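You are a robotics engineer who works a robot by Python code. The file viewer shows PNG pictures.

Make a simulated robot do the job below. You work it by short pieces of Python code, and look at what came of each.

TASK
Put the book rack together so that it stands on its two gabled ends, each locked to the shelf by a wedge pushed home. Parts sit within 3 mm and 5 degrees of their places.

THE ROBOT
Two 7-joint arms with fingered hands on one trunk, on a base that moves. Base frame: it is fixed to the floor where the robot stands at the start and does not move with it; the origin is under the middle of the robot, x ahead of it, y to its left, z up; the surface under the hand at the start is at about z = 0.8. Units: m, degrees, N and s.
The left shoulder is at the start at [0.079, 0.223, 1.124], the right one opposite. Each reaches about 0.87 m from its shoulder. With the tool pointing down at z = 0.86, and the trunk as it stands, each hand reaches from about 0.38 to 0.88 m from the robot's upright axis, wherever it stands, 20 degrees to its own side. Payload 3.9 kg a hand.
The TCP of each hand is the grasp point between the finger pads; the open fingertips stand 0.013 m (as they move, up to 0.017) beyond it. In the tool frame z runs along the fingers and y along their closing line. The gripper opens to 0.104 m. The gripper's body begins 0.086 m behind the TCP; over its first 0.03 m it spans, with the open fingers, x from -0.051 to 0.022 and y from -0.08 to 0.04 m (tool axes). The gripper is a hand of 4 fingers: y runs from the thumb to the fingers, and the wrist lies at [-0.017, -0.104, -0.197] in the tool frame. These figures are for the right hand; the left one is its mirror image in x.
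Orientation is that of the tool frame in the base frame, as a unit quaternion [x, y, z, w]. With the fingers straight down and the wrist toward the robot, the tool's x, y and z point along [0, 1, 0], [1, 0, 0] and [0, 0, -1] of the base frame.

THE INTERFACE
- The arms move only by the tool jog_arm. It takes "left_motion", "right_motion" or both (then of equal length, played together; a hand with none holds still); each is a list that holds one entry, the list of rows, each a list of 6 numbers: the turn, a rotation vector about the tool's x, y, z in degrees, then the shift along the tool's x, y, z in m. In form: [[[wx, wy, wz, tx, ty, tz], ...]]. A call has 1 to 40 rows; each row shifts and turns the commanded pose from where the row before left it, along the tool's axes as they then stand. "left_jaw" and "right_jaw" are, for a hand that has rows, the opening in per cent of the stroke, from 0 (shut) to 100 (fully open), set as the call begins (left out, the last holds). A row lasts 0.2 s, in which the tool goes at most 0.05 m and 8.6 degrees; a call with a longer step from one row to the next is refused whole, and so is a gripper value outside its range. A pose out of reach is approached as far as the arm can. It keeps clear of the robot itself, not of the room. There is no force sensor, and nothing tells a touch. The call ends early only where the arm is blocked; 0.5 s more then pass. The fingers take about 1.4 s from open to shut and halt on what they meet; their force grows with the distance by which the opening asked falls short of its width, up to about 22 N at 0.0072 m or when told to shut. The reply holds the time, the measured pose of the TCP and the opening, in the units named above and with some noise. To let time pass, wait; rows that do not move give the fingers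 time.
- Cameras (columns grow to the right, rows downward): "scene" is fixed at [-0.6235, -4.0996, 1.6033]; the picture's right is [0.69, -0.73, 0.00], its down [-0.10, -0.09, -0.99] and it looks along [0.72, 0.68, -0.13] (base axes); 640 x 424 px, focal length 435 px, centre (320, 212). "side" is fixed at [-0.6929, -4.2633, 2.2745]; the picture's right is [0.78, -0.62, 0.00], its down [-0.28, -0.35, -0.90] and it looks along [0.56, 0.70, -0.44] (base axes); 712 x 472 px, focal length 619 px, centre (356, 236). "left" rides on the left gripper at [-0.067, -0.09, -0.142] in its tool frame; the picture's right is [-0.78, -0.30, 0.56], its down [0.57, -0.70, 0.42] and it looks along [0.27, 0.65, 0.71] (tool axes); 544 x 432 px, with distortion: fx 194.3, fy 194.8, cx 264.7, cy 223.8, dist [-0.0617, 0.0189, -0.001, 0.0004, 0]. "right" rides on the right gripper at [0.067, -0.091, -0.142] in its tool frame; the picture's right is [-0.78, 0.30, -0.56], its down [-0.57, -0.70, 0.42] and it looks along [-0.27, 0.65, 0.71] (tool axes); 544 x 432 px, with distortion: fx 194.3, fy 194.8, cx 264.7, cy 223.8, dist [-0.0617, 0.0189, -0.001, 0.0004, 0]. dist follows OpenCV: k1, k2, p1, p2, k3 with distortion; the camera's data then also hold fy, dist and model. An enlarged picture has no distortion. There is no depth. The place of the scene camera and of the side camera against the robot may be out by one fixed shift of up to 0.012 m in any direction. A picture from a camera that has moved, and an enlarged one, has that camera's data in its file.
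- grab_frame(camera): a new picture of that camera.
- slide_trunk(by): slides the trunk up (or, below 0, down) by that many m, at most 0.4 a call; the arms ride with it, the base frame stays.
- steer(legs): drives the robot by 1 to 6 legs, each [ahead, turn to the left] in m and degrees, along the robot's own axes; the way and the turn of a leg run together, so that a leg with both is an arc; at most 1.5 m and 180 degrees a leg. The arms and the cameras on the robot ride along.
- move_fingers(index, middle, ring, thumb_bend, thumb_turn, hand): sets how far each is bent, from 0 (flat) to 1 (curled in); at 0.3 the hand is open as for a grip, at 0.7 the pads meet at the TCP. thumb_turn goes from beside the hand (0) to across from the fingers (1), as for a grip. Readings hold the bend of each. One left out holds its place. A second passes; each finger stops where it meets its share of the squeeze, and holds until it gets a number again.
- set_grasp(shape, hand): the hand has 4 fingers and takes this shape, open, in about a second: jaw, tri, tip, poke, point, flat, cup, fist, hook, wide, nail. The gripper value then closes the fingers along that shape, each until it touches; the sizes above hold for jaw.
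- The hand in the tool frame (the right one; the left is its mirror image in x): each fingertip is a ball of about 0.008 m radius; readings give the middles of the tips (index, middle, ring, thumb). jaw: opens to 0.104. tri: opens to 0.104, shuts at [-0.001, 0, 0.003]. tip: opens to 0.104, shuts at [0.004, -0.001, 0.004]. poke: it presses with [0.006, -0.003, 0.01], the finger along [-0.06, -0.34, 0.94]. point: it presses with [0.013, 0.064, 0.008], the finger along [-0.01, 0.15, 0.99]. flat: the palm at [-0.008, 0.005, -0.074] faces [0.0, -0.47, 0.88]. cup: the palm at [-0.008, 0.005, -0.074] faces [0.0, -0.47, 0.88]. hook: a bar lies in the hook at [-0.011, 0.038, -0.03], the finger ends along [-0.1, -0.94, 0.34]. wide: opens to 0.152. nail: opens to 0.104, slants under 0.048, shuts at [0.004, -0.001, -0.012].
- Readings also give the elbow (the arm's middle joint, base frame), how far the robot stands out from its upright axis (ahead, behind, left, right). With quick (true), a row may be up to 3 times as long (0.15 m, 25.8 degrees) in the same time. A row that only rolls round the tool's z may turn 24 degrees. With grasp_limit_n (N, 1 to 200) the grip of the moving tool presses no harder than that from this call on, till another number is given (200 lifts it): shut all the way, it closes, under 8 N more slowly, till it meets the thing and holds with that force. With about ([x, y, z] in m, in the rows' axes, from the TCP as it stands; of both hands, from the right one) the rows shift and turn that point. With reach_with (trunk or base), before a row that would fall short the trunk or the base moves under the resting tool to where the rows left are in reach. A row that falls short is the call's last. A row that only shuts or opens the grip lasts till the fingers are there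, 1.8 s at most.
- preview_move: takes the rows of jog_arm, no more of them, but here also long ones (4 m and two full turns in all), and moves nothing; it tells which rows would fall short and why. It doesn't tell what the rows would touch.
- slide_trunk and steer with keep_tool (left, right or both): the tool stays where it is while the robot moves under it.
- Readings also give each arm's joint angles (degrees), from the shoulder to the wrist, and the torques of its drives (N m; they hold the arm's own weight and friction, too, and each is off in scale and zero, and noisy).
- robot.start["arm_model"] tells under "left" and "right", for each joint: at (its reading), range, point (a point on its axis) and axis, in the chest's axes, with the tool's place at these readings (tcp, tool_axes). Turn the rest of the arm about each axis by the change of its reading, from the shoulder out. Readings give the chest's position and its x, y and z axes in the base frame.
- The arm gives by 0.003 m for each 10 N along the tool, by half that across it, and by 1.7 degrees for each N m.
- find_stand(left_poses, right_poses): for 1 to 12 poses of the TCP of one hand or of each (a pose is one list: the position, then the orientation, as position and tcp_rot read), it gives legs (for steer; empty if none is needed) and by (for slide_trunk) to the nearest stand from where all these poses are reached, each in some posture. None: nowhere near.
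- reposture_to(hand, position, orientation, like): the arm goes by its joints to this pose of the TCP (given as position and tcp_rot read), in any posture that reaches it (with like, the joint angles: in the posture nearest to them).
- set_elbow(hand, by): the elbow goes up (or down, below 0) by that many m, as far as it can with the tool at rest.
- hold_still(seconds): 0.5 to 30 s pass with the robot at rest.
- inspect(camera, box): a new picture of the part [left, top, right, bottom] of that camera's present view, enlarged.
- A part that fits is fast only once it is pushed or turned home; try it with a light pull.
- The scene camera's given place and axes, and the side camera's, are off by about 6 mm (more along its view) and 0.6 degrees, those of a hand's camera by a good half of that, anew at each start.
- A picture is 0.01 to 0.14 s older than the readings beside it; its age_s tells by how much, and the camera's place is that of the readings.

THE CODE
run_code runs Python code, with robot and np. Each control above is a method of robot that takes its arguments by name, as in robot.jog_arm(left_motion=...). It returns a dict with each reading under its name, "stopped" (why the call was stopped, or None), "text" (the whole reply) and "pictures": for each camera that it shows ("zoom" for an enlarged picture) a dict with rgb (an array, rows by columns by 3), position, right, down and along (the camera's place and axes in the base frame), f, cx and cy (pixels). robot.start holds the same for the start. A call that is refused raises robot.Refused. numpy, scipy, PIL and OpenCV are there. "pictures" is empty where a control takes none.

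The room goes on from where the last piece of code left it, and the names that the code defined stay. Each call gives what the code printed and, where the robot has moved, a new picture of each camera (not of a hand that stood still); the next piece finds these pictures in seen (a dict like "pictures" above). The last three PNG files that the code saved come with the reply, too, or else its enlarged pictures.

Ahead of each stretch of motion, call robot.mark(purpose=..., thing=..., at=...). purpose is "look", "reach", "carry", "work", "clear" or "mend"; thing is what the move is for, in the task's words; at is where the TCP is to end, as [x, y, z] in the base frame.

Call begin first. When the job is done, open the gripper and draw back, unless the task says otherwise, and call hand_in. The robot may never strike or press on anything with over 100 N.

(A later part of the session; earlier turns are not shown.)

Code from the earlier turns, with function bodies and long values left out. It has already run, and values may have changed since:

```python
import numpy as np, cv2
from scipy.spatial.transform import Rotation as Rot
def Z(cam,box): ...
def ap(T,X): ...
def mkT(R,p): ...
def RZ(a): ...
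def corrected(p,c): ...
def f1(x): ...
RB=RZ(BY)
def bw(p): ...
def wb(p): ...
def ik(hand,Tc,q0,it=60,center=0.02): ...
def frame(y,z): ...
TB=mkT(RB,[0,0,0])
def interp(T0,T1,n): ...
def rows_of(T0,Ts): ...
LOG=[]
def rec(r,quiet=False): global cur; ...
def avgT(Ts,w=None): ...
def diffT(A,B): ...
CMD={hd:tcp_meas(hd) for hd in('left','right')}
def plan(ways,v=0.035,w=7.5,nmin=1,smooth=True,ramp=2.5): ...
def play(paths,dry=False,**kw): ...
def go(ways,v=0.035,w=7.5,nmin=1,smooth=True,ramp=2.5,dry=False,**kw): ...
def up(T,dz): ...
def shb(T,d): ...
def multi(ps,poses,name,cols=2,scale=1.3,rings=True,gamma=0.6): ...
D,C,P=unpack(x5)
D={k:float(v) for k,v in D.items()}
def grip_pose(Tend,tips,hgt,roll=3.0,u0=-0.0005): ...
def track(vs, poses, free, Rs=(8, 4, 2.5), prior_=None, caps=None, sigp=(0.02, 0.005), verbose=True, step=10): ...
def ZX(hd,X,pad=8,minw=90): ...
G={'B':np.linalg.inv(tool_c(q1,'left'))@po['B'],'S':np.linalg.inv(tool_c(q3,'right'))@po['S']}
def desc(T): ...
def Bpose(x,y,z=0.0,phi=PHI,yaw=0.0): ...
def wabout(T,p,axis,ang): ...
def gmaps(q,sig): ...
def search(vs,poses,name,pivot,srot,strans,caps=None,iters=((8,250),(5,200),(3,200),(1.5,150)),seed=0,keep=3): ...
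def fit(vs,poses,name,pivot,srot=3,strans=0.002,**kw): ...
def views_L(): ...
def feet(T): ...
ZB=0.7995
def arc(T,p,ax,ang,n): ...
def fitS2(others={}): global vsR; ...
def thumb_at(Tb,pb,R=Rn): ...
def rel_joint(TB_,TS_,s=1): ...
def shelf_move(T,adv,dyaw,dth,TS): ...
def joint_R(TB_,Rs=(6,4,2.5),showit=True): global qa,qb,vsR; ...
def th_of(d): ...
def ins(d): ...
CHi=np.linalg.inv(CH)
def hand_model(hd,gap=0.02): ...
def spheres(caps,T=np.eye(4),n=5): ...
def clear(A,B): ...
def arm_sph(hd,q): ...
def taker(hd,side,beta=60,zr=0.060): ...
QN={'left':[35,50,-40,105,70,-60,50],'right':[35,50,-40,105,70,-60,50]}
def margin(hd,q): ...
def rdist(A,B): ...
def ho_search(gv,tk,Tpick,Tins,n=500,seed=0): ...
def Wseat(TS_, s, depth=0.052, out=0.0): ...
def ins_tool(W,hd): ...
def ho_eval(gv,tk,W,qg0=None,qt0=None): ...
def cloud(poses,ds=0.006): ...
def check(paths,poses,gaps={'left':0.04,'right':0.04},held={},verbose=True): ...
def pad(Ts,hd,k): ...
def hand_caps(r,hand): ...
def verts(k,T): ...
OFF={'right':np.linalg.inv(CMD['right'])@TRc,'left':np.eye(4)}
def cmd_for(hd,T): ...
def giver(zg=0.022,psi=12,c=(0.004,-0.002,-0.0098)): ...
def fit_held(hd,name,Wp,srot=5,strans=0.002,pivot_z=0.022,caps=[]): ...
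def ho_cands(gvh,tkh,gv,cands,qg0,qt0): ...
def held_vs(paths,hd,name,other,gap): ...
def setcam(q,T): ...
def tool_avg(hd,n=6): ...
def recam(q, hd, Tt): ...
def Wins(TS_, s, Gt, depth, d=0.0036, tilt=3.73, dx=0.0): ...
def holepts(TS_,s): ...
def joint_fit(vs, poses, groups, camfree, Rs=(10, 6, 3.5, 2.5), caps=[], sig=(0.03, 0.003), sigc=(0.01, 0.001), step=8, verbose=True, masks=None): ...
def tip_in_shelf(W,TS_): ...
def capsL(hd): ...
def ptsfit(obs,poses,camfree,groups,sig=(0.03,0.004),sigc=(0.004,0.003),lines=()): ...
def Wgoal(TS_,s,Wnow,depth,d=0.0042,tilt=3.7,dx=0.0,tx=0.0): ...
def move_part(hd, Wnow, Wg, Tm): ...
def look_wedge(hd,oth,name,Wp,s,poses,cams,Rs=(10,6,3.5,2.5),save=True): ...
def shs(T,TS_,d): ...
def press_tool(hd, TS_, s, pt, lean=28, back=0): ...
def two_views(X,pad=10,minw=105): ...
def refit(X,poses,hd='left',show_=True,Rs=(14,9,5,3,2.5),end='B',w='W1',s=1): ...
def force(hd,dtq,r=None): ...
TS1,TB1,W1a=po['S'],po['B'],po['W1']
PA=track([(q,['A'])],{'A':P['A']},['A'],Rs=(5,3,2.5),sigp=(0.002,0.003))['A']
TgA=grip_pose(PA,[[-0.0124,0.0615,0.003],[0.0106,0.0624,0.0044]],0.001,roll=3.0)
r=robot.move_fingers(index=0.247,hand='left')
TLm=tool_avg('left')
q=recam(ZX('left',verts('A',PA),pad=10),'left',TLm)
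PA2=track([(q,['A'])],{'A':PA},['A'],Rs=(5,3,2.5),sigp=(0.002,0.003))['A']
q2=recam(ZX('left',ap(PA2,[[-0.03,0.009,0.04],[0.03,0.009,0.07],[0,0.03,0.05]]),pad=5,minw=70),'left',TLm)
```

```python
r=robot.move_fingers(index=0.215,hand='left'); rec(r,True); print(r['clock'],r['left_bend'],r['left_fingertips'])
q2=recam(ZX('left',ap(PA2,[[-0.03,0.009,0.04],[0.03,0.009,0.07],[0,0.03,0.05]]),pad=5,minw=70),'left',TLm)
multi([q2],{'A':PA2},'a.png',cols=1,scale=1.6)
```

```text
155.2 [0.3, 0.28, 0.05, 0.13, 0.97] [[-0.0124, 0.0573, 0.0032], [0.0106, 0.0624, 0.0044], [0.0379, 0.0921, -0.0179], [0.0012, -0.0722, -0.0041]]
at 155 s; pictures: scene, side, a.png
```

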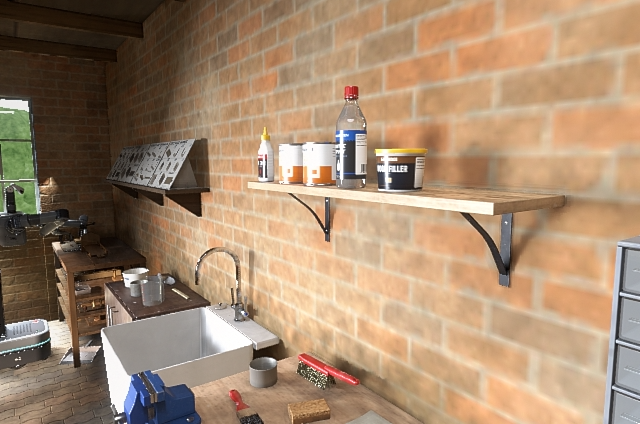

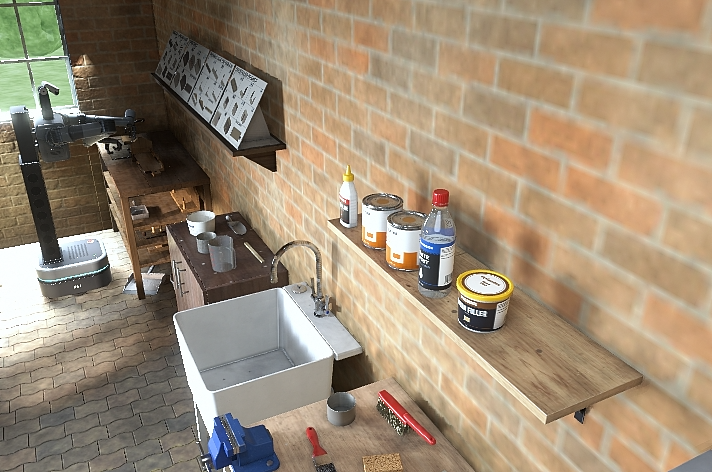

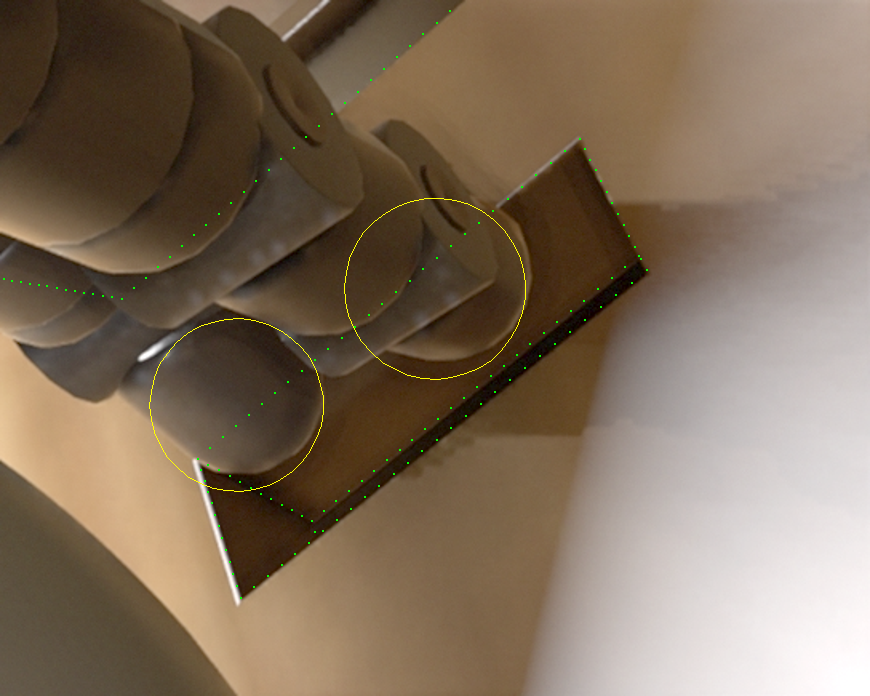

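```python
PA=avgT([PA,PA2]); PA[:3,3]=PA2[:3,3]; PA[2,3]=0.8285
tipsL=np.array(cur['left_fingertips'])
T0=grip_pose(PA,tipsL,0.0012,roll=2.5,u0=-0.004); c=ap(T0,[tipsL[:2].mean(0)])[0]
best=None
for sg in(1,-1):
    T=wabout(T0,c,np.array([0,0,1.]),sg*5); t=ap(np.linalg.inv(PA)@T,tipsL)
    if best is None or abs(t[0,2]-t[1,2])<best[0]: best=(abs(t[0,2]-t[1,2]),T,t)
TgA=best[1]; print(np.round(best[2]*1000,1))
OFF['left']=np.linalg.inv(CMD['left'])@TLm
r=go({'left':[cmd_for('left',up(TgA,0.016))]},v=0.006,w=2.5,nmin=3)
TLm=tool_avg('left'); q=recam(ZX('left',verts('A',PA),pad=10),'left',TLm)
PA2=track([(q,['A'])],{'A':PA},['A'],Rs=(5,3,2.5),sigp=(0.002,0.003))['A']
t=ap(np.linalg.inv(PA2)@TLm,cur['left_fingertips']); print('tips in A',np.round(t*1000,1))
err=np.array([-0.004,0.0012,D['m0']+D['mh']/2])-t[:2].mean(0); print(err)
if abs(err[2])<0.003 and abs(err[0])<0.003:
    e=PA2[:3,:3]@err; T1=CMD['left'].copy(); T1[:3,3]+=[e[0],e[1],-0.002]; T2=CMD['left'].copy(); T2[:3,3]+=e
    r=go({'left':[T1,T2]},v=0.004)
    TLm=tool_avg('left'); q=recam(ZX('left',verts('A',PA),pad=10),'left',TLm)
    PA3=track([(q,['A'])],{'A':PA2},['A'],Rs=(8,5,3,2.5),sigp=(0.02,0.003))['A']
    print('tips in A',np.round(ap(np.linalg.inv(PA3)@TLm,cur['left_fingertips'])*1000,1))
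    q2=recam(ZX('left',ap(PA2,[[-0.03,0.009,0.04],[0.03,0.009,0.07],[0,0.03,0.05]]),pad=5,minw=70),'left',TLm)
    multi([q,q2],{'A':PA3},'a.png',cols=2,scale=1.6)
```

```text
[[  7.7   1.3  55.6]
 [-15.7   1.1  52.5]
 [-44.5  24.6  25.2]
 [  5.8   9.2 185.8]]
t 156.7 rows 5 stopped None
  left meas-cmd (deg,mm bench) [-0.    0.09  0.14 -0.35 -1.54  0.71] q [46.0, 62.9, -46.7, 72.2, 42.1, -98.8, 107.5] w 0.1165
   tips [[-12.3, 59.1, 2.9], [10.6, 62.4, 4.4], [37.9, 92.1, -17.9], [1.2, -72.2, -4.1]] tq [16.58, 12.97, 6.0, 3.35, -1.41, -0.06, 0.08]
track n 110 inl 106 med 0.23
   A moved [-0.12 -0.   -0.01 -0.21  0.19 -1.38] sd [0.09 0.06 0.09 0.09 0.17 0.12]
tips in A [[  6.2  16.7  54.2]
 [-16.9  16.3  53. ]
 [-45.7  40.   25.9]
 [  4.8  23.6 186.2]]
[ 0.0014 -0.0153  0.0005]
t 158.5 rows 7 stopped None
  left meas-cmd (deg,mm bench) [ 0.09  0.08  0.14  0.04 -2.42  1.2 ] q [45.6, 61.6, -47.4, 70.4, 41.3, -97.3, 107.7] w 0.1244
   tips [[-13.1, 66.4, -0.6], [11.3, 65.1, 2.7], [37.9, 92.1, -17.9], [1.2, -72.2, -4.1]] tq [16.7, 12.46, 5.57, 3.43, -1.24, 0.01, 0.04]
track n 99 inl 85 med 0.36
   A moved [ 1.94 -0.36 -1.45  0.23  7.75  3.39] sd [0.19 0.07 0.21 0.11 0.29 0.28]
tips in A [[  8.1   0.4  45. ]
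 [-16.1  -2.3  48.7]
 [-44.7  18.1  23.7]
 [  7.2   8.3 184.2]]
at 158 s; pictures: scene, left, side, a.png
```

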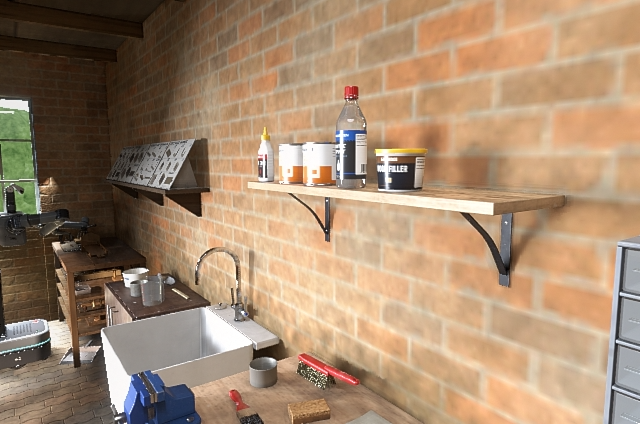

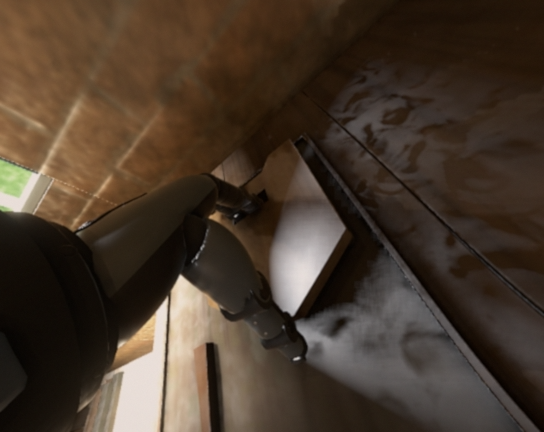

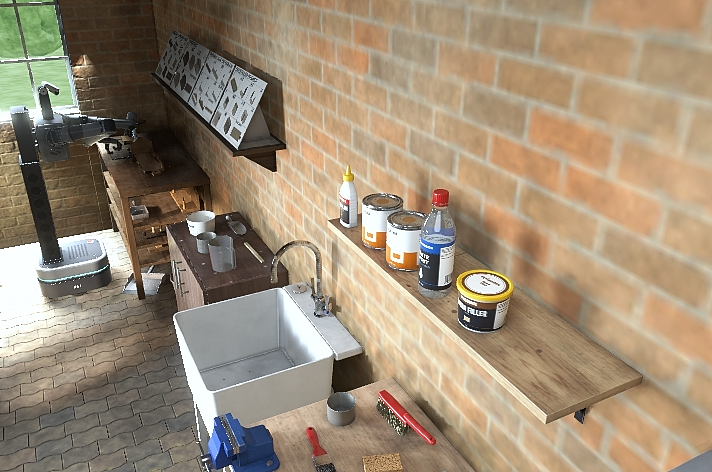

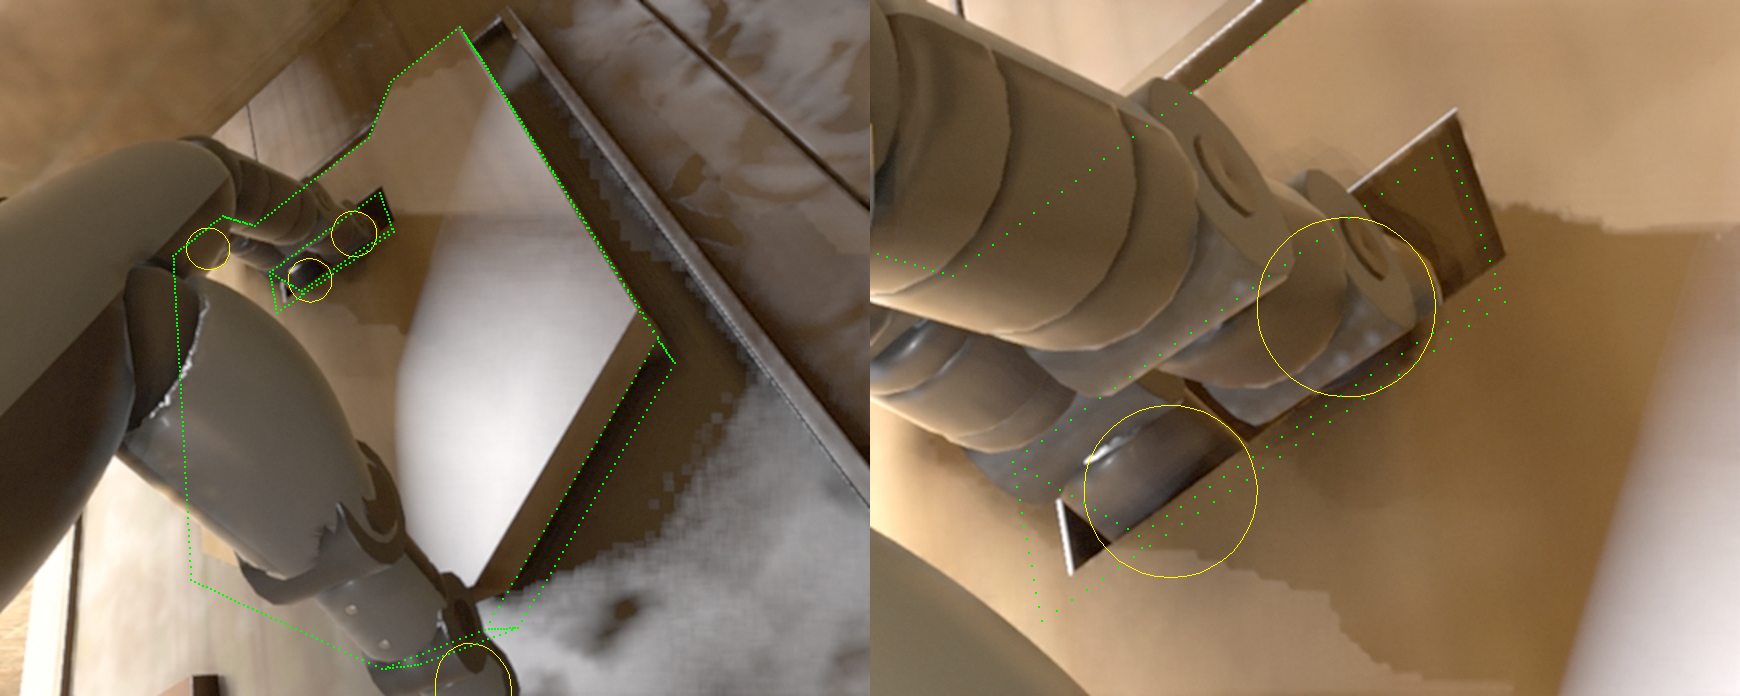

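```python
TLm=tool_avg('left'); q=recam(ZX('left',verts('A',PA),pad=14),'left',TLm)
Ag=PA2@mkT(np.eye(3),[0,0,-0.004])
PA3=fit([q],{'A':Ag},'A',np.array([0,0,0.054]),srot=1.5,strans=0.003)
print(np.round(diffT(PA2,PA3),2)); print('tips in A',np.round(ap(np.linalg.inv(PA3)@TLm,cur['left_fingertips'])*1000,1))
q2=recam(ZX('left',ap(PA3,[[-0.03,0.009,0.04],[0.03,0.009,0.07],[0,0.03,0.05]]),pad=5,minw=70),'left',TLm)
q3=recam(ZX('left',ap(PA3,[[-0.03,0.009,0.16],[0.03,-0.009,0.2],[0,0.03,0.18]]),pad=15,minw=90),'left',TLm)
q4=corrected(Z('side',[112,125,142,150]),C['side'])
multi([q,q2,q3,q4],{'A':PA3},'a.png',cols=2,scale=1.5)
```

```text
search A [66.5, 66.2, 66.0] of 101 [-0.  -0.1  0.1 -0.1  0.5 -0.6]
track n 91 inl 77 med 0.22
   A moved [-0.2   0.01 -0.54 -0.1   0.55 -0.35] sd [0.14 0.09 0.23 0.14 0.25 0.2 ]
[-0.21  0.47 -0.13 -0.1   4.96  1.03]
tips in A [[  8.3   5.2  53.4]
 [-16.    2.8  56.9]
 [-44.2  24.6  32.6]
 [  6.9   8.  192.8]]
at 158 s; pictures: a.png
```

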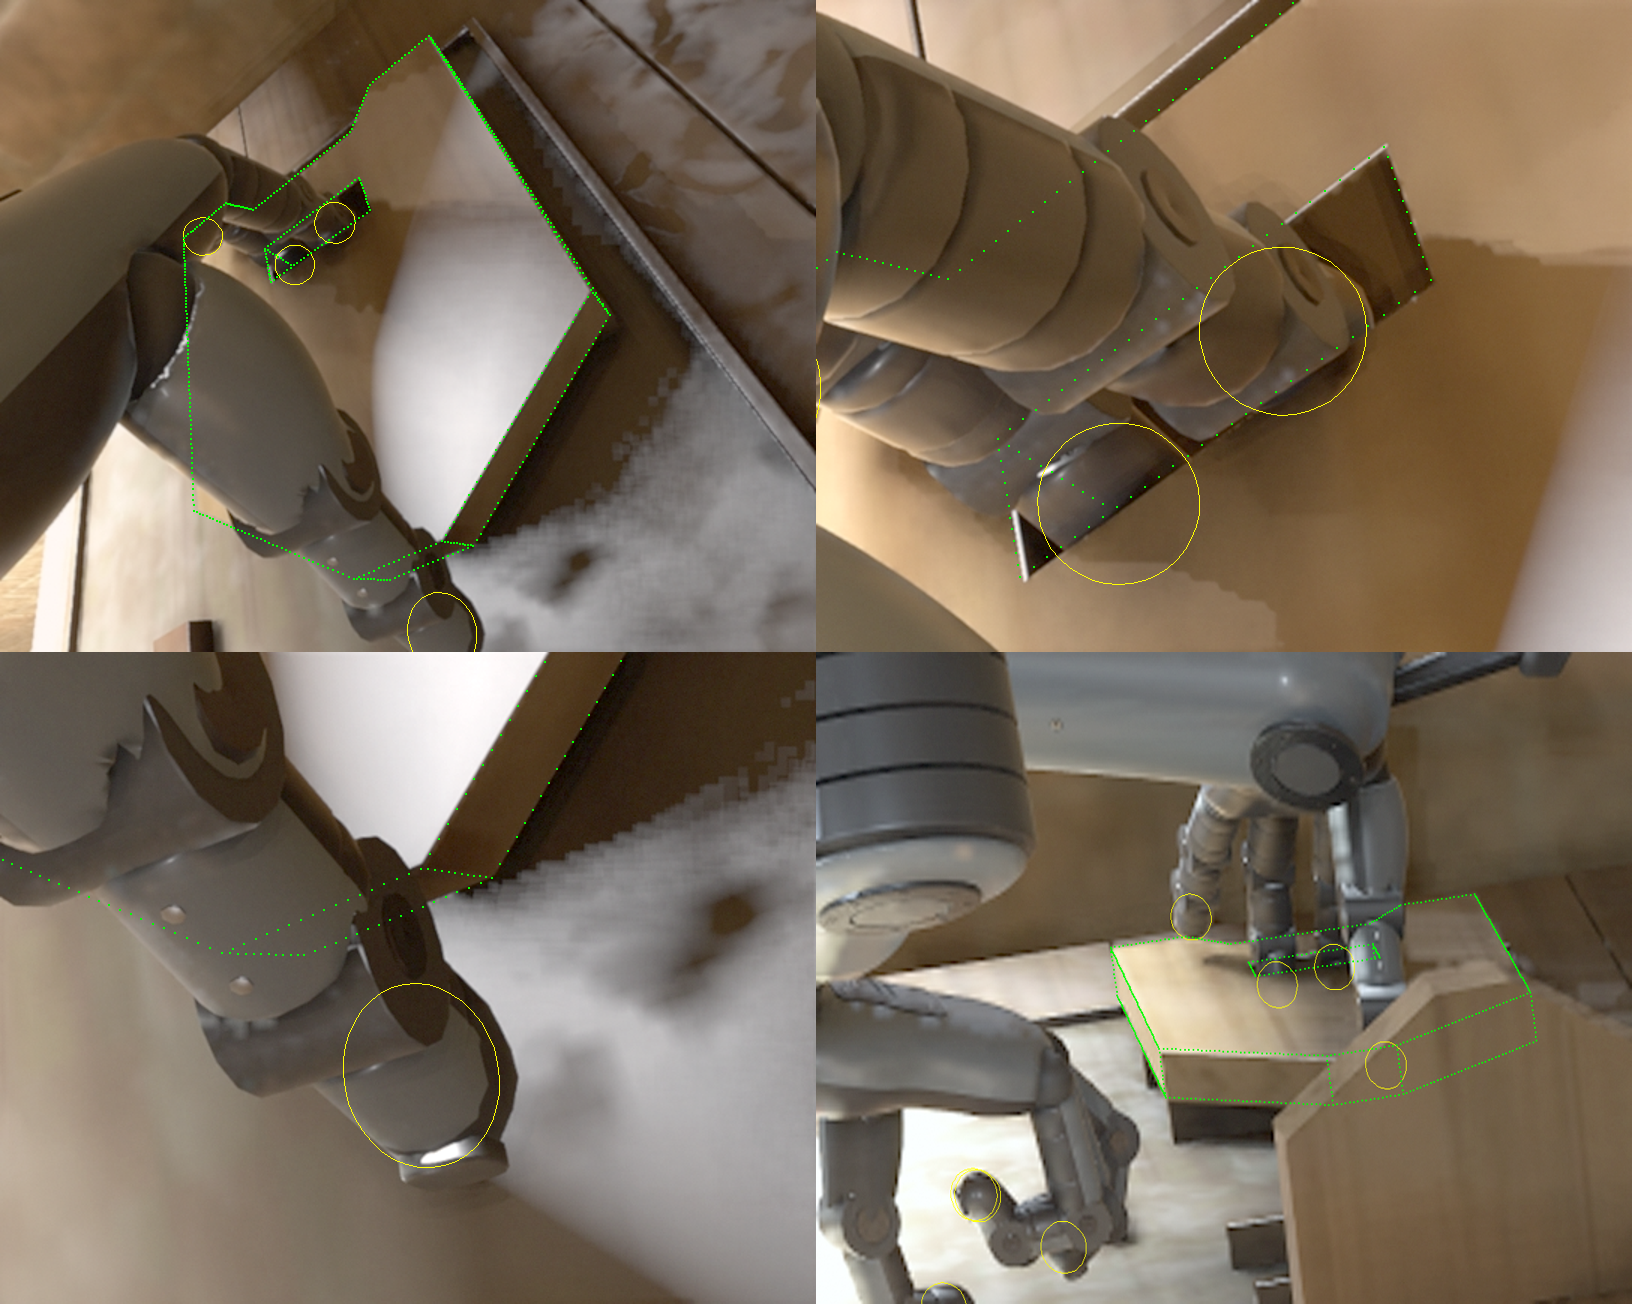

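```python
tipsL=np.array(cur['left_fingertips'])
T0=grip_pose(PA3,tipsL,0.0025,roll=3.0,u0=-0.0005); T0=T0@mkT(np.eye(3),[0,-0.001,0])
OFF['left']=np.linalg.inv(CMD['left'])@TLm
print(np.round(diffT(TLm,T0),2),np.round(ap(np.linalg.inv(PA3)@T0,tipsL)*1000,1))
r=go({'left':[cmd_for('left',T0)]},v=0.004,w=2.5,nmin=3)
r=robot.move_fingers(index=0.31,middle=0.31,hand='left'); rec(r,True); print(r['clock'],r['left_bend'],r['left_fingertips'])
def fitA_L(Ag,srot=1.5,strans=0.003,piv=(0,0,0.054)):
    TLm=tool_avg('left'); q=recam(ZX('left',verts('A',Ag),pad=16),'left',TLm)
    A=fit([q],{'A':Ag},'A',np.array(piv),srot=srot,strans=strans)
    print('tips in A',np.round(ap(np.linalg.inv(A)@TLm,cur['left_fingertips'])*1000,1).tolist()); return A,q,TLm
PA4,q,TLm=fitA_L(PA3@mkT(np.eye(3),[0,0,0.003])); print(np.round(diffT(PA3,PA4),2))
multi([q],{'A':PA4},'a.png',cols=1,scale=1.6)
```

```text
[-0.6   0.8  -5.26 -2.65 -0.08 -0.86] [[ 11.8   3.5  54.4]
 [-12.8   1.5  55.7]
 [-38.3  23.5  28.7]
 [ -2.3   7.8 193. ]]
t 160.7 rows 5 stopped None
  left meas-cmd (deg,mm bench) [-0.05 -0.    0.06  0.08 -0.33  0.3 ] q [43.8, 63.7, -46.8, 73.4, 41.8, -94.8, 103.8] w 0.1257
   tips [[-13.2, 67.5, -0.7], [11.5, 63.4, 3.7], [37.9, 92.1, -17.9], [1.2, -72.2, -4.1]] tq [16.07, 12.66, 5.63, 3.0, -1.16, 0.02, 0.07]
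162.0 [0.27, 0.31, 0.05, 0.12, 0.97] [[-0.0127, 0.0636, 0.0014], [0.0114, 0.0588, 0.004], [0.0379, 0.0921, -0.0179], [0.0012, -0.0722, -0.0041]]
search A [44.3, 43.0, 41.5] of 84 [-0.3  1.3  0.9  1.9  0.3  0.2]
track n 75 inl 74 med 0.11
   A moved [ 0.59  2.02 -0.19 -2.54 -1.55 -2.04] sd [0.13 0.09 0.26 0.16 0.29 0.18]
tips in A [[10.5, 2.7, 54.5], [-14.0, 1.6, 57.9], [-37.1, 25.0, 23.2], [-10.7, 9.5, 189.3]]
[ 0.34 -0.71  3.29 -1.89 -1.26 -1.51]
at 162 s; pictures: scene, left, side, a.png
```

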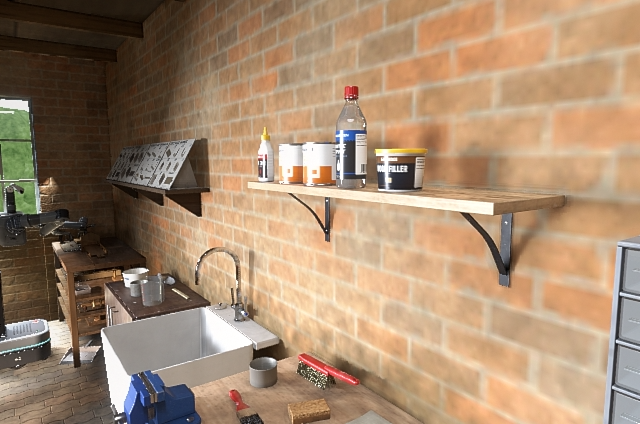

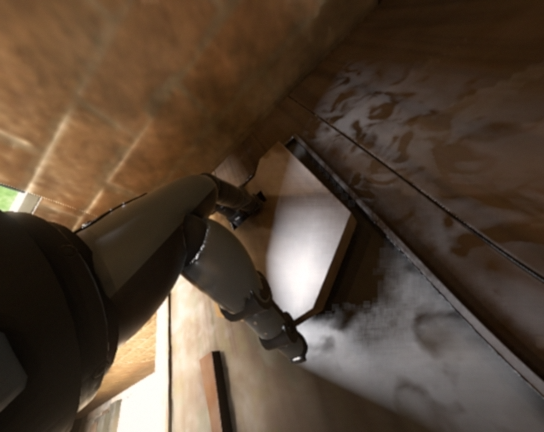

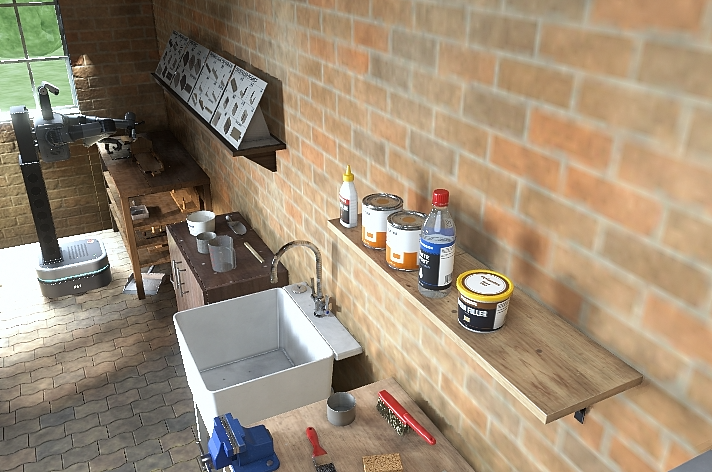

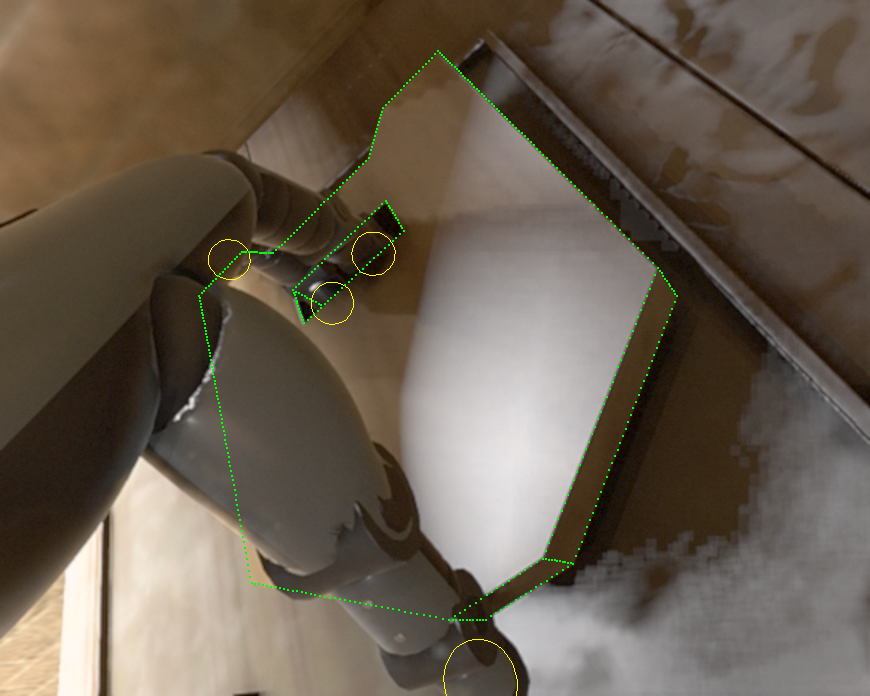

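```python
r=robot.move_fingers(index=0.335,hand='left'); rec(r,True); print(r['clock'],r['left_bend'],r['left_fingertips'])
PA5,q,TLm=fitA_L(wabout(PA4,ap(PA4,[[-0.014,0,0.06]])[0],np.array([0,0,1.]),-2),srot=2.5); print(np.round(diffT(PA4,PA5),2))
multi([q],{'A':PA5},'a.png',cols=1,scale=1.6)
```

```text
163.3 [0.27, 0.31, 0.05, 0.12, 0.97] [[-0.0127, 0.0632, 0.0012], [0.0114, 0.0588, 0.004], [0.0379, 0.0921, -0.0179], [0.0012, -0.0722, -0.0041]]
search A [55.0, 54.2, 52.2] of 84 [ 0.6  1.4 -0.1 -0.3  0.   0.2]
track n 75 inl 75 med 0.12
   A moved [-0.57  0.4  -0.01 -0.31 -0.49 -0.28] sd [0.12 0.09 0.26 0.16 0.29 0.18]
tips in A [[10.8, 2.9, 54.6], [-13.7, 1.5, 57.7], [-37.0, 24.9, 23.0], [-10.0, 9.3, 189.0]]
[ 0.03  0.06 -0.16  0.08 -0.43  0.11]
at 163 s; pictures: scene, side, a.png
```

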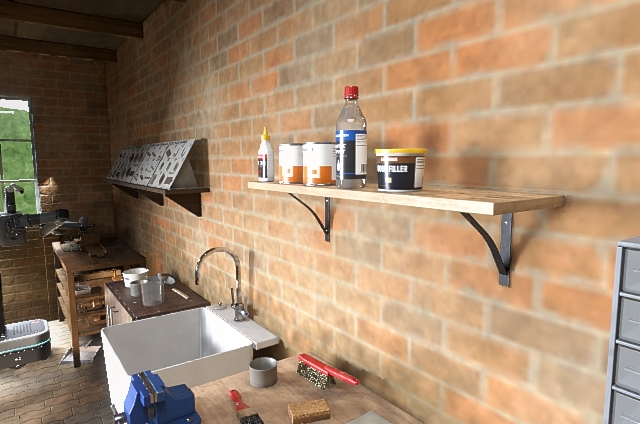

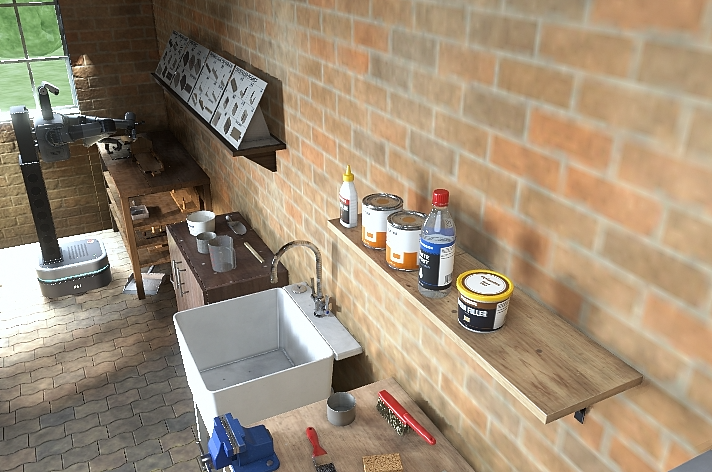

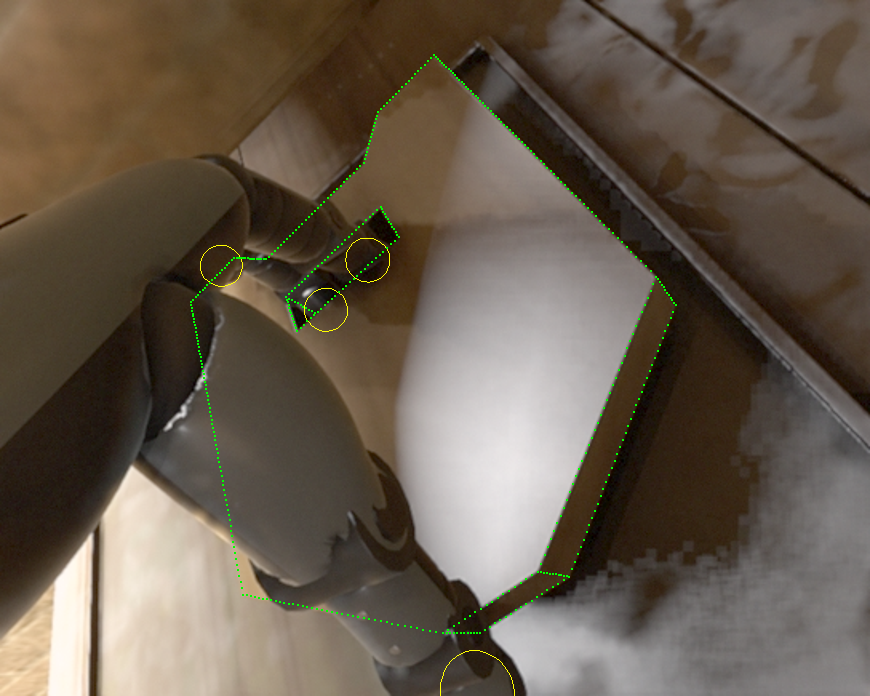

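```python
r=robot.move_fingers(index=0.48,middle=0.45,thumb_bend=0.45,hand='left'); rec(r,True); print(r['clock'],r['left_bend'],r['left_fingertips'])
PA6,q,TLm=fitA_L(PA5,srot=2); print(np.round(diffT(PA5,PA6),2))
q3=recam(ZX('left',ap(PA6,[[-0.03,0.009,0.16],[0.03,-0.009,0.2],[0,0.03,0.18]]),pad=15,minw=90),'left',TLm)
multi([q,q3],{'A':PA6},'a.png',cols=2,scale=1.6)
```

```text
164.3 [0.26, 0.31, 0.05, 0.03, 0.97] [[-0.0134, 0.0643, 0.0012], [0.011, 0.0577, 0.004], [0.0379, 0.0921, -0.0179], [-0.0004, -0.0657, -0.002]]
search A [51.1, 49.6, 48.7] of 84 [-0.3 -0.6  0.5 -0.8  0.6  0.9]
track n 74 inl 72 med 0.08
   A moved [ 0.28  0.73 -0.48 -0.75  0.49 -0.61] sd [0.12 0.09 0.25 0.15 0.28 0.18]
tips in A [[11.5, 2.8, 53.6], [-13.3, 1.5, 58.8], [-36.8, 25.0, 23.0], [-8.6, 7.0, 182.7]]
[-0.02  0.03  0.09 -0.97 -0.32  0.82]
at 164 s; pictures: scene, left, side, a.png
```

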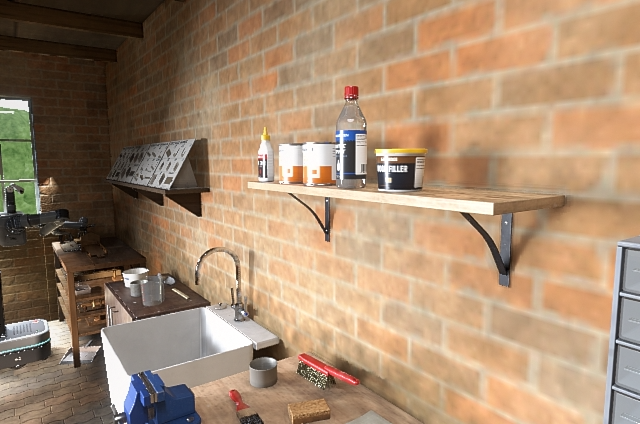

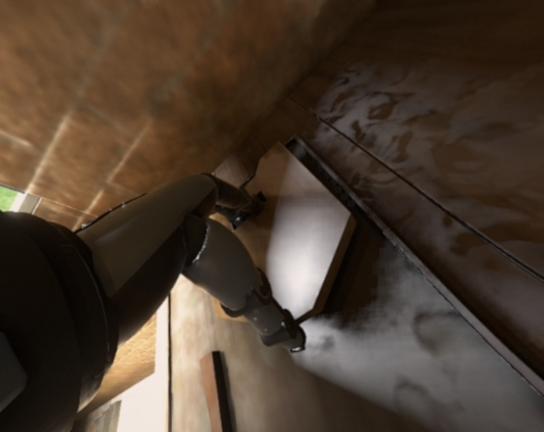

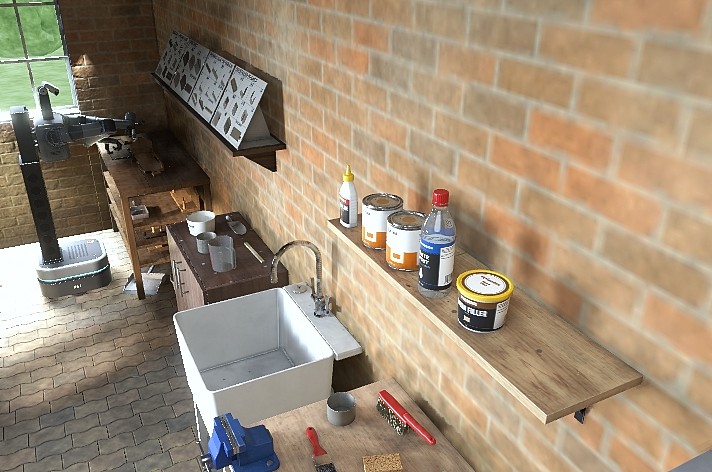

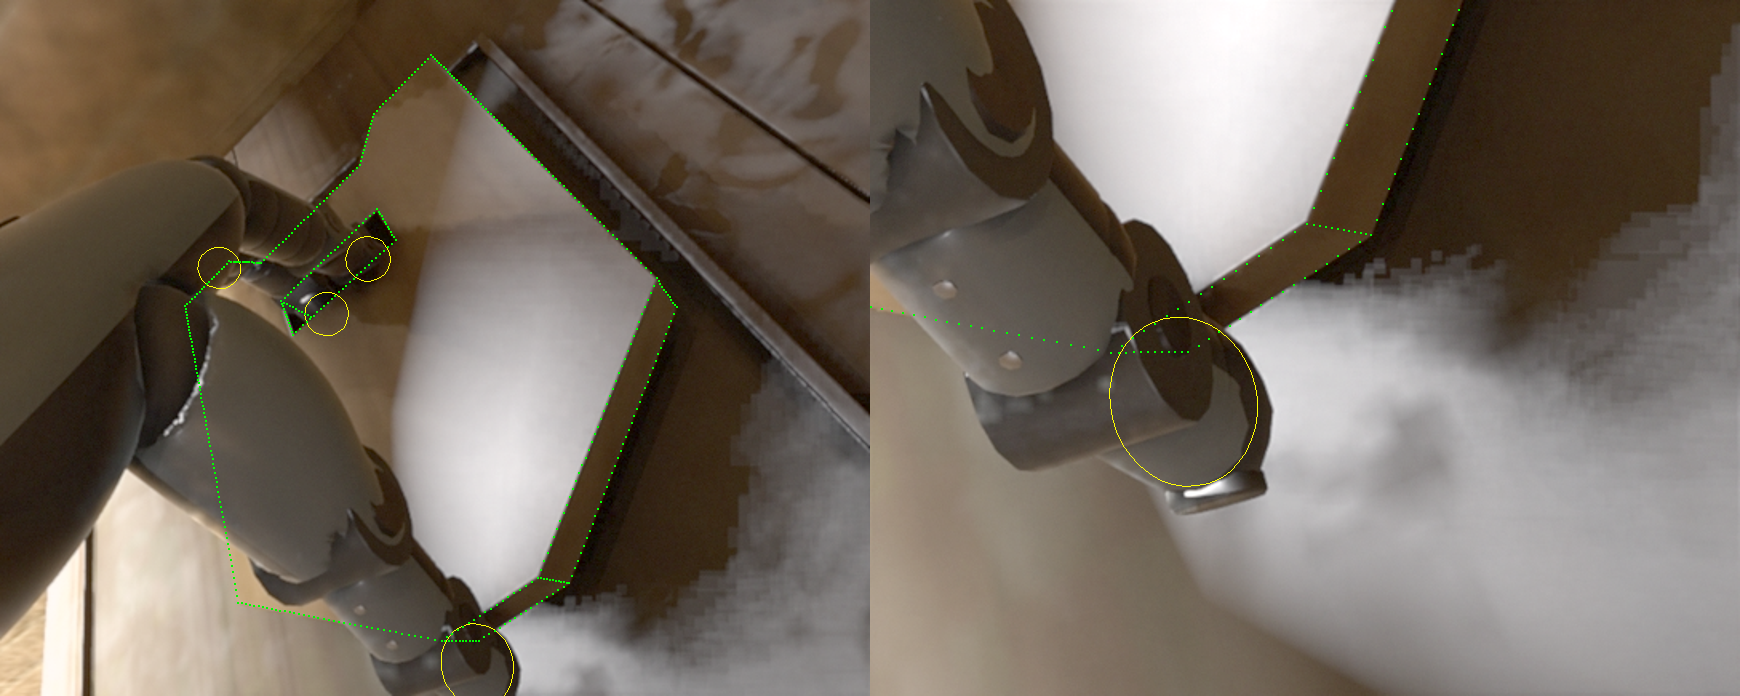

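```python
G['A']=np.linalg.inv(TLm)@PA6; OFF['left']=np.linalg.inv(CMD['left'])@TLm
def level_of(TB_,TS_):
    e=Rot.from_matrix(RB.T@TS_[:3,:3]).as_euler('ZXY',degrees=True); p=ap(TB_,[[0,-0.0088,0]])[0]; ax=RB@RZ(e[0])@[1,0,0]
    return wabout(TS_,p,ax,-e[1]),e
TSl,e=level_of(TB1,TS1); print('level shelf',desc(TSl)); tipl=wb(ap(TSl,[[0,-0.2124,0]])[0]); tipn=wb(ap(TS1,[[0,-0.2124,0.009]])[0]); print(tipl,tipn)
yawS=e[0]; pA=tipl+RZ(yawS)@[0,-0.0088-0.011,0]; TAg=TB@mkT(RZ(yawS),[pA[0],pA[1],ZB]); print(desc(TAg))
TLs=TAg@np.linalg.inv(G['A']); qL,eL,_=ik('left',CHi@TLs,[53,72,-54,106,114,-53,133]); print('L',np.round(qL),eL)
def pinchA(TA,u=-0.032,v=0.138,lean=60): return TA@mkT(frame([0,1,0],[np.sin(np.radians(lean)),0,-np.cos(np.radians(lean))]),[u,0,v])
def left_mortise_caps():
    t=np.array(cur['left_fingertips']); Cc=[]
    for i,x in enumerate((-0.012,0.01,0.032)): Cc+=[((x,0.028,-0.074),t[i]+[0,0.002,-0.01],0.012),(t[i]+[0,0.002,-0.01],t[i],0.009),((x,0.022,-0.08),(x*0.8+0.003,-0.05,-0.122),0.016)]
    Cc+=[((-0.012,-0.028,-0.09),(-0.006,-0.052,-0.05),0.017),((-0.006,-0.052,-0.05),t[3]+[0,0,-0.018],0.014),(t[3]+[0,0,-0.018],t[3]+[0,0,0.003],0.012)]
    return [(np.array(a,float),np.array(b,float),r_) for a,b,r_ in Cc]+hand_model('left')[15:]
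def tri_model(hd,gap):
    m=hand_model(hd,gap); s=1 if hd=='right' else -1
    m[8:11]=[(np.array(a)*[s,1,1],np.array(b)*[s,1,1],r_) for a,b,r_ in [((-0.032,0.028,-0.074),(-0.032,0.034,-0.03),0.011),((-0.032,0.034,-0.03),(-0.031,0.005,-0.028),0.011),((-0.031,0.005,-0.028),(-0.03,-0.007,-0.054),0.009)]]
    return m
SL=spheres(left_mortise_caps(),TLs); aL=arm_sph('left',qL)
for lean in(45,60,70):
  for u,v in((-0.025,0.142),(-0.035,0.136),(-0.045,0.13)):
    T=pinchA(TAg,u,v,lean); qR,eR,_=ik('right',CHi@T,[40,40,-30,100,60,-20,60]); SR=spheres(tri_model('right',0.045),T); aR=arm_sph('right',qR)
    print(lean,u,np.round(qR),'%.4f'%eR,'margin %.0f'%margin('right',qR),clear(SR,SL)[0],clear(SR,aL)[0],clear(aR,aL)[0])
print(robot.start['arm_model']['left']['range'],robot.start['arm_model']['right']['range'],QN)
```

```text
level shelf yaw 4.63 tiltX 0.00 rollY 0.26 pos(b) [718.7 -14.2 852.8]
[ 0.7359 -0.2259  0.8528] [ 0.7363 -0.231   0.8149]
yaw 4.63 tiltX 0.00 rollY 0.00 pos(b) [ 737.5 -245.6  799.5]
L [ 70.  13. -61.  67.  94. -46. 141.] 4.986336010042179e-16
45 -0.025 [ 16.  67.  -7. 115.  94. -55. -83.] 0.0000 margin 29 -0.0088 0.1035 0.2433
45 -0.035 [ 13.  68.  -5. 117.  94. -54. -83.] 0.0000 margin 27 0.0012 0.1071 0.2462
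45 -0.045 [ 10.  68.  -4. 118.  94. -53. -83.] 0.0000 margin 26 0.0122 0.1114 0.2494
60 -0.025 [  5.  67.  -3. 120.  92. -39. -94.] 0.0000 margin 24 0.002 0.1061 0.2528
60 -0.035 [  2.  67.  -2. 122.  92. -38. -94.] 0.0000 margin 22 0.0125 0.1102 0.2572
60 -0.045 [ -1.  68.  -0. 123.  93. -37. -95.] 0.0000 margin 21 0.0234 0.115 0.262
70 -0.025 [  -1.   63.   -1.  122.   93.  -32. -105.] 0.0000 margin 22 0.0072 0.1082 0.2598
70 -0.035 [  -4.   63.    1.  123.   93.  -31. -106.] 0.0000 margin 21 0.0174 0.1127 0.2651
70 -0.045 [  -6.   62.    2.  125.   93.  -31. -107.] 0.0000 margin 19 0.0282 0.1178 0.2707
[[-66.0, 170.0], [-23.0, 147.0], [-147.0, 147.0], [2.0, 144.0], [-164.0, 164.0], [-115.0, 115.0], [-172.0, 172.0]] [[-66.0, 170.0], [-23.0, 147.0], [-147.0, 147.0], [2.0, 144.0], [-164.0, 164.0], [-115.0, 115.0], [-172.0, 172.0]] {'left': [35, 50, -40, 105, 70, -60, 50], 'right': [35, 50, -40, 105, 70, -60, 50]}
at 164 s; pictures: none, as the robot has not moved
```

```python
def withp(T,pb): T=T.copy(); T[:3,3]=bw(pb); return T
L0=CMD['left']; L1=up(L0,0.03); Lend=shb(cmd_for('left',TLs),[0.001,-0.008,0.035])
Rs_=interp(L1,Lend,20)
wl=[up(L0,0.06),withp(Rs_[9],[0.70,0.46,1.02]),withp(Rs_[17],[0.68,0.30,1.13]),withp(Lend,[0.69,0.07,1.135]),withp(Lend,[0.725,-0.17,1.06]),shb(Lend,[0,0,0.04]),Lend]
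TRp=pinchA(TAg,-0.037,0.135,60); TRsb=shb(TRp@mkT(np.eye(3),[0,0,-0.11]),[0,-0.02,0])
R0=CMD['right']; wr=[withp(interp(R0,TRsb,4)[0],[0.53,-0.02,0.93]),withp(interp(R0,TRsb,4)[2],[0.57,-0.2,0.98]),TRsb]
sv=dict(CMD); CMD['left']=L1
pl=plan({'left':wl},v=0.042,w=7.5)['left']; pr=plan({'right':wr},v=0.04,w=7.5)['right']; CMD.update(sv)
print(len(pl),len(pr)); n=max(len(pl),len(pr)); paths={'left':pl+[pl[-1]]*(n-len(pl)),'right':pr+[pr[-1]]*(n-len(pr))}
PO={'B':TB1,'S':TS1,'W2':P['W2']}
check(paths,PO,gaps={'left':0.115,'right':0.04},held={'left':'A'})
print(held_vs(paths,'left','A','right',0.04))
play(paths,dry=True)
print(robot.preview_move(right_motion=[rows_of(CMD['right'],wr+[TRp])])['text'])
```

```text
30 16
L hand, arm, low [held, low] | R hand, arm, low [held, low] | between (mm)
[[108 202  58  60  57  63 245  85 170]
 [121 221  81  79  80  73 252  89 179]
 [142 247  97 101  90  89 245  96 196]
 [144 265 111 118  97 107 250 103 218]
 [143 280 124 125 104 120 270 111 245]
 [144 289 136 121 110 133 276 119 276]
 [150 296 148 111 117 143 289 127 310]
 [161 301 161 112 126 150 305 136 326]
 [179 310 181 128 143 157 321 145 326]
 [201 319 205 149 164 162 334 153 327]
 [224 321 227 175 185 166 342 160 327]
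 [231 318 244 207 203 169 350 165 326]
 [195 308 237 187 212 171 354 170 326]
 [158 300 227 144 214 173 359 172 326]
 [126 290 220 103 215 175 363 172 326]
 [100 279 213  66 216 176 364 172 326]
 [ 84 268 208  45 217 176 364 172 325]
 [ 81 257 203  48 218 176 364 172 298]
 [ 89 239 200  67 218 176 364 172 258]
 [100 217 201  98 214 176 364 172 220]
 [118 193 201 132 206 176 364 172 183]
 [130 171 200 133 194 176 364 172 148]
 [146 150 199 123 180 176 364 172 117]
 [154 132 198 112 163 176 364 172  89]
 [142 118 181  99 145 176 364 172  71]
 [128 110 162  86 126 176 364 172  69]
 [112 104 138  83 102 176 364 172  76]
 [ 87  89 102  57  67 176 364 172  79]
 [ 63  77  78  37  42 176 364 172  86]
 [ 55  73  70  32  34 176 364 172  87]]
end q {'left': array([ 67.,   8., -49.,  66.,  83., -55., 143.]), 'right': array([ 120.,  131., -145.,  126.,  -23.,   28.,   22.])}
[437. 449. 466. 475. 480. 484. 487. 494. 493. 491. 486. 477. 464. 441. 410. 371. 329. 285. 242. 202. 164. 127.  93.  63.  37.  30.  38.  42.  46.  50.]
PREVIEW 30 rows: right hand would fall short: row 5, 6, 7, 8, 9, 10, 11, 12, 13, 14, 15, 16 (row 5: the arm would meet the robot's body; short by 0.013 m and 3.0 degrees; another posture of the arm reaches the last pose; with reach_with the robot looks for a place from which the rows are in reach)
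left fingertips at the last pose, as now bent (base frame): [[0.689, -0.391, 0.887], [0.665, -0.39, 0.892], [0.644, -0.364, 0.856], [0.67, -0.384, 1.016]]
right fingertips at the last pose, as now bent (base frame): [[0.531, -0.365, 0.987], [0.508, -0.388, 1.022], [0.51, -0.392, 1.043], [0.529, -0.413, 0.996]]
right hand would fall short: row 2, 3, 4 (row 2: the arm would meet the robot's body; short by 0.192 m and 48.0 degrees; another posture of the arm reaches the last pose; with reach_with the robot looks for a place from which the rows are in reach)
right fingertips at the last pose, as now bent (base frame): [[0.63, -0.356, 0.932], [0.607, -0.379, 0.967], [0.609, -0.383, 0.987], [0.627, -0.404, 0.941]]
at 164 s; pictures: scene, side
```

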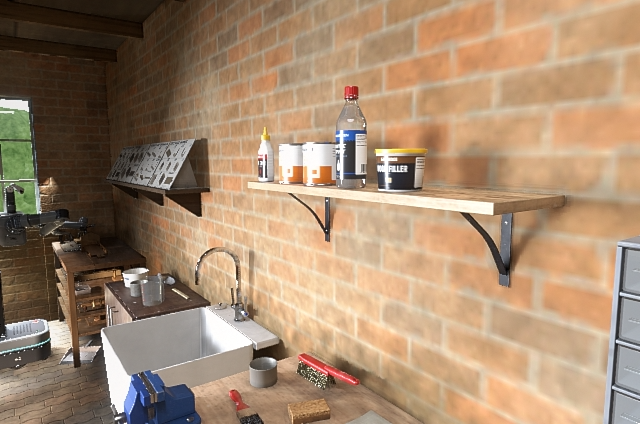

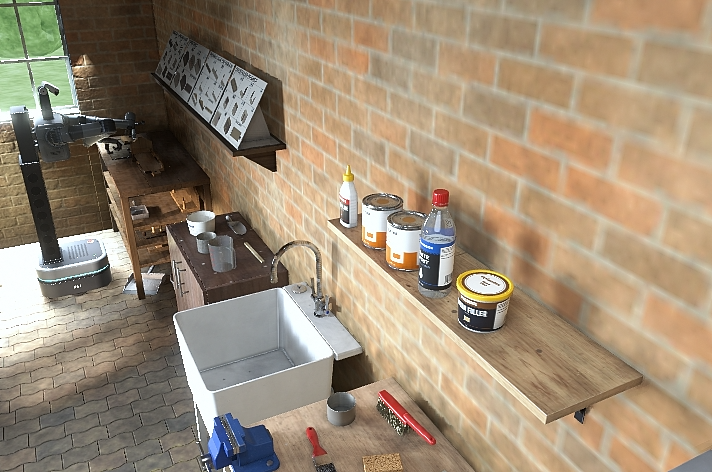

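```python
import re
def pv(hd,Ts):
    t=robot.preview_move(**{hd+'_motion':[rows_of(CMD[hd],Ts)]})['text']; return t.split('\n')[0][:260]
R0=CMD['right']
for name,sb,mids in [
 ('a',(-0.06,-0.09,0.04),[(0,[0.56,-0.02,0.95]),(1,[0.63,-0.15,1.0]),(5,[0.66,-0.27,1.0])]),
 ('b',(-0.06,-0.09,0.04),[(0,[0.56,-0.02,0.95]),(3,[0.64,-0.12,1.0]),(7,[0.68,-0.25,1.0])]),
 ('c',(-0.06,-0.09,0.04),[(0,[0.55,-0.05,0.93]),(0,[0.58,-0.25,0.95]),(4,[0.64,-0.36,0.98])]),
 ('d',(-0.06,-0.09,0.04),[(0,[0.57,-0.02,0.94]),(0,[0.68,-0.15,0.96]),(4,[0.72,-0.28,0.98])])]:
    TRsb=shb(TRp,sb); I=[R0]+interp(R0,TRsb,10); wr=[withp(I[k],p) for k,p in mids]+[TRsb]
    pr=plan({'right':wr},v=0.04,w=7.5)['right']; print(name,len(pr),pv('right',pr)); print('    ',pv('right',pr[1::2]+[TRsb,TRp@mkT(np.eye(3),[0,0,-0.05]),TRp]))
for l in LOG[::6]: print(l['clock'],np.round(wb(l['right_position'])*1000).astype(int),np.round(l['right_joint angles']).astype(int),np.round(wb(l['right_elbow']),2))
```

```text
a 21 every row is in reach
     every row is in reach
b 19 every row is in reach
     every row is in reach
c 24 right hand would fall short: row 7, 8, 9, 10, 11, 12, 13, 14, 15, 16, 17, 18, 19, 20, 21, 22 (row 7: the arm would meet the robot's body; short by 0.029 m and 0.0 degrees; another posture of the arm reaches the last pose; with reach_with the robot looks for a 
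     right hand would fall short: row 4, 5, 6, 7, 8, 9, 10, 11, 12, 13, 14 (row 4: the arm would meet the robot's body; short by 0.068 m and 0.0 degrees; another posture of the arm reaches the last pose; with reach_with the robot looks for a place from which the ro
d 23 every row is in reach
     every row is in reach
1.8 [ 613   24 1047] [  71   65  -42  117 -112   94 -119] [ 0.48 -0.34  1.15]
17.1 [ 755 -170  811] [ 39  51 -49 101  32 -68  58] [ 0.37 -0.39  0.99]
24.5 [ 749 -172  810] [ 39  51 -49 102  32 -68  58] [ 0.36 -0.39  0.99]
35.9 [823 -91 829] [ 57  34 -54  77  39 -72  53] [ 0.44 -0.3   1.01]
47.8 [786 -89 863] [ 58  36 -47  79  56 -80  41] [ 0.45 -0.3   1.03]
63.2 [562 342 875] [ 69  -3 -77  86  23 -78 113] [ 0.44 -0.1   1.01]
102.7 [559 291 800] [ 93 -10 -97  74  57 -84 123] [ 0.44 -0.04  1.11]
129.4 [549  85 915] [  95   42 -100  136   34  -84  118] [ 0.47 -0.28  1.19]
142.8 [528  77 902] [  94   42 -103  139   31  -86  121] [ 0.47 -0.28  1.19]
153.4 [527  77 902] [  94   42 -102  140   31  -86  121] [ 0.47 -0.28  1.18]
162.0 [527  77 902] [  94   42 -102  140   31  -86  121] [ 0.47 -0.28  1.18]
at 164 s; pictures: scene, side
```

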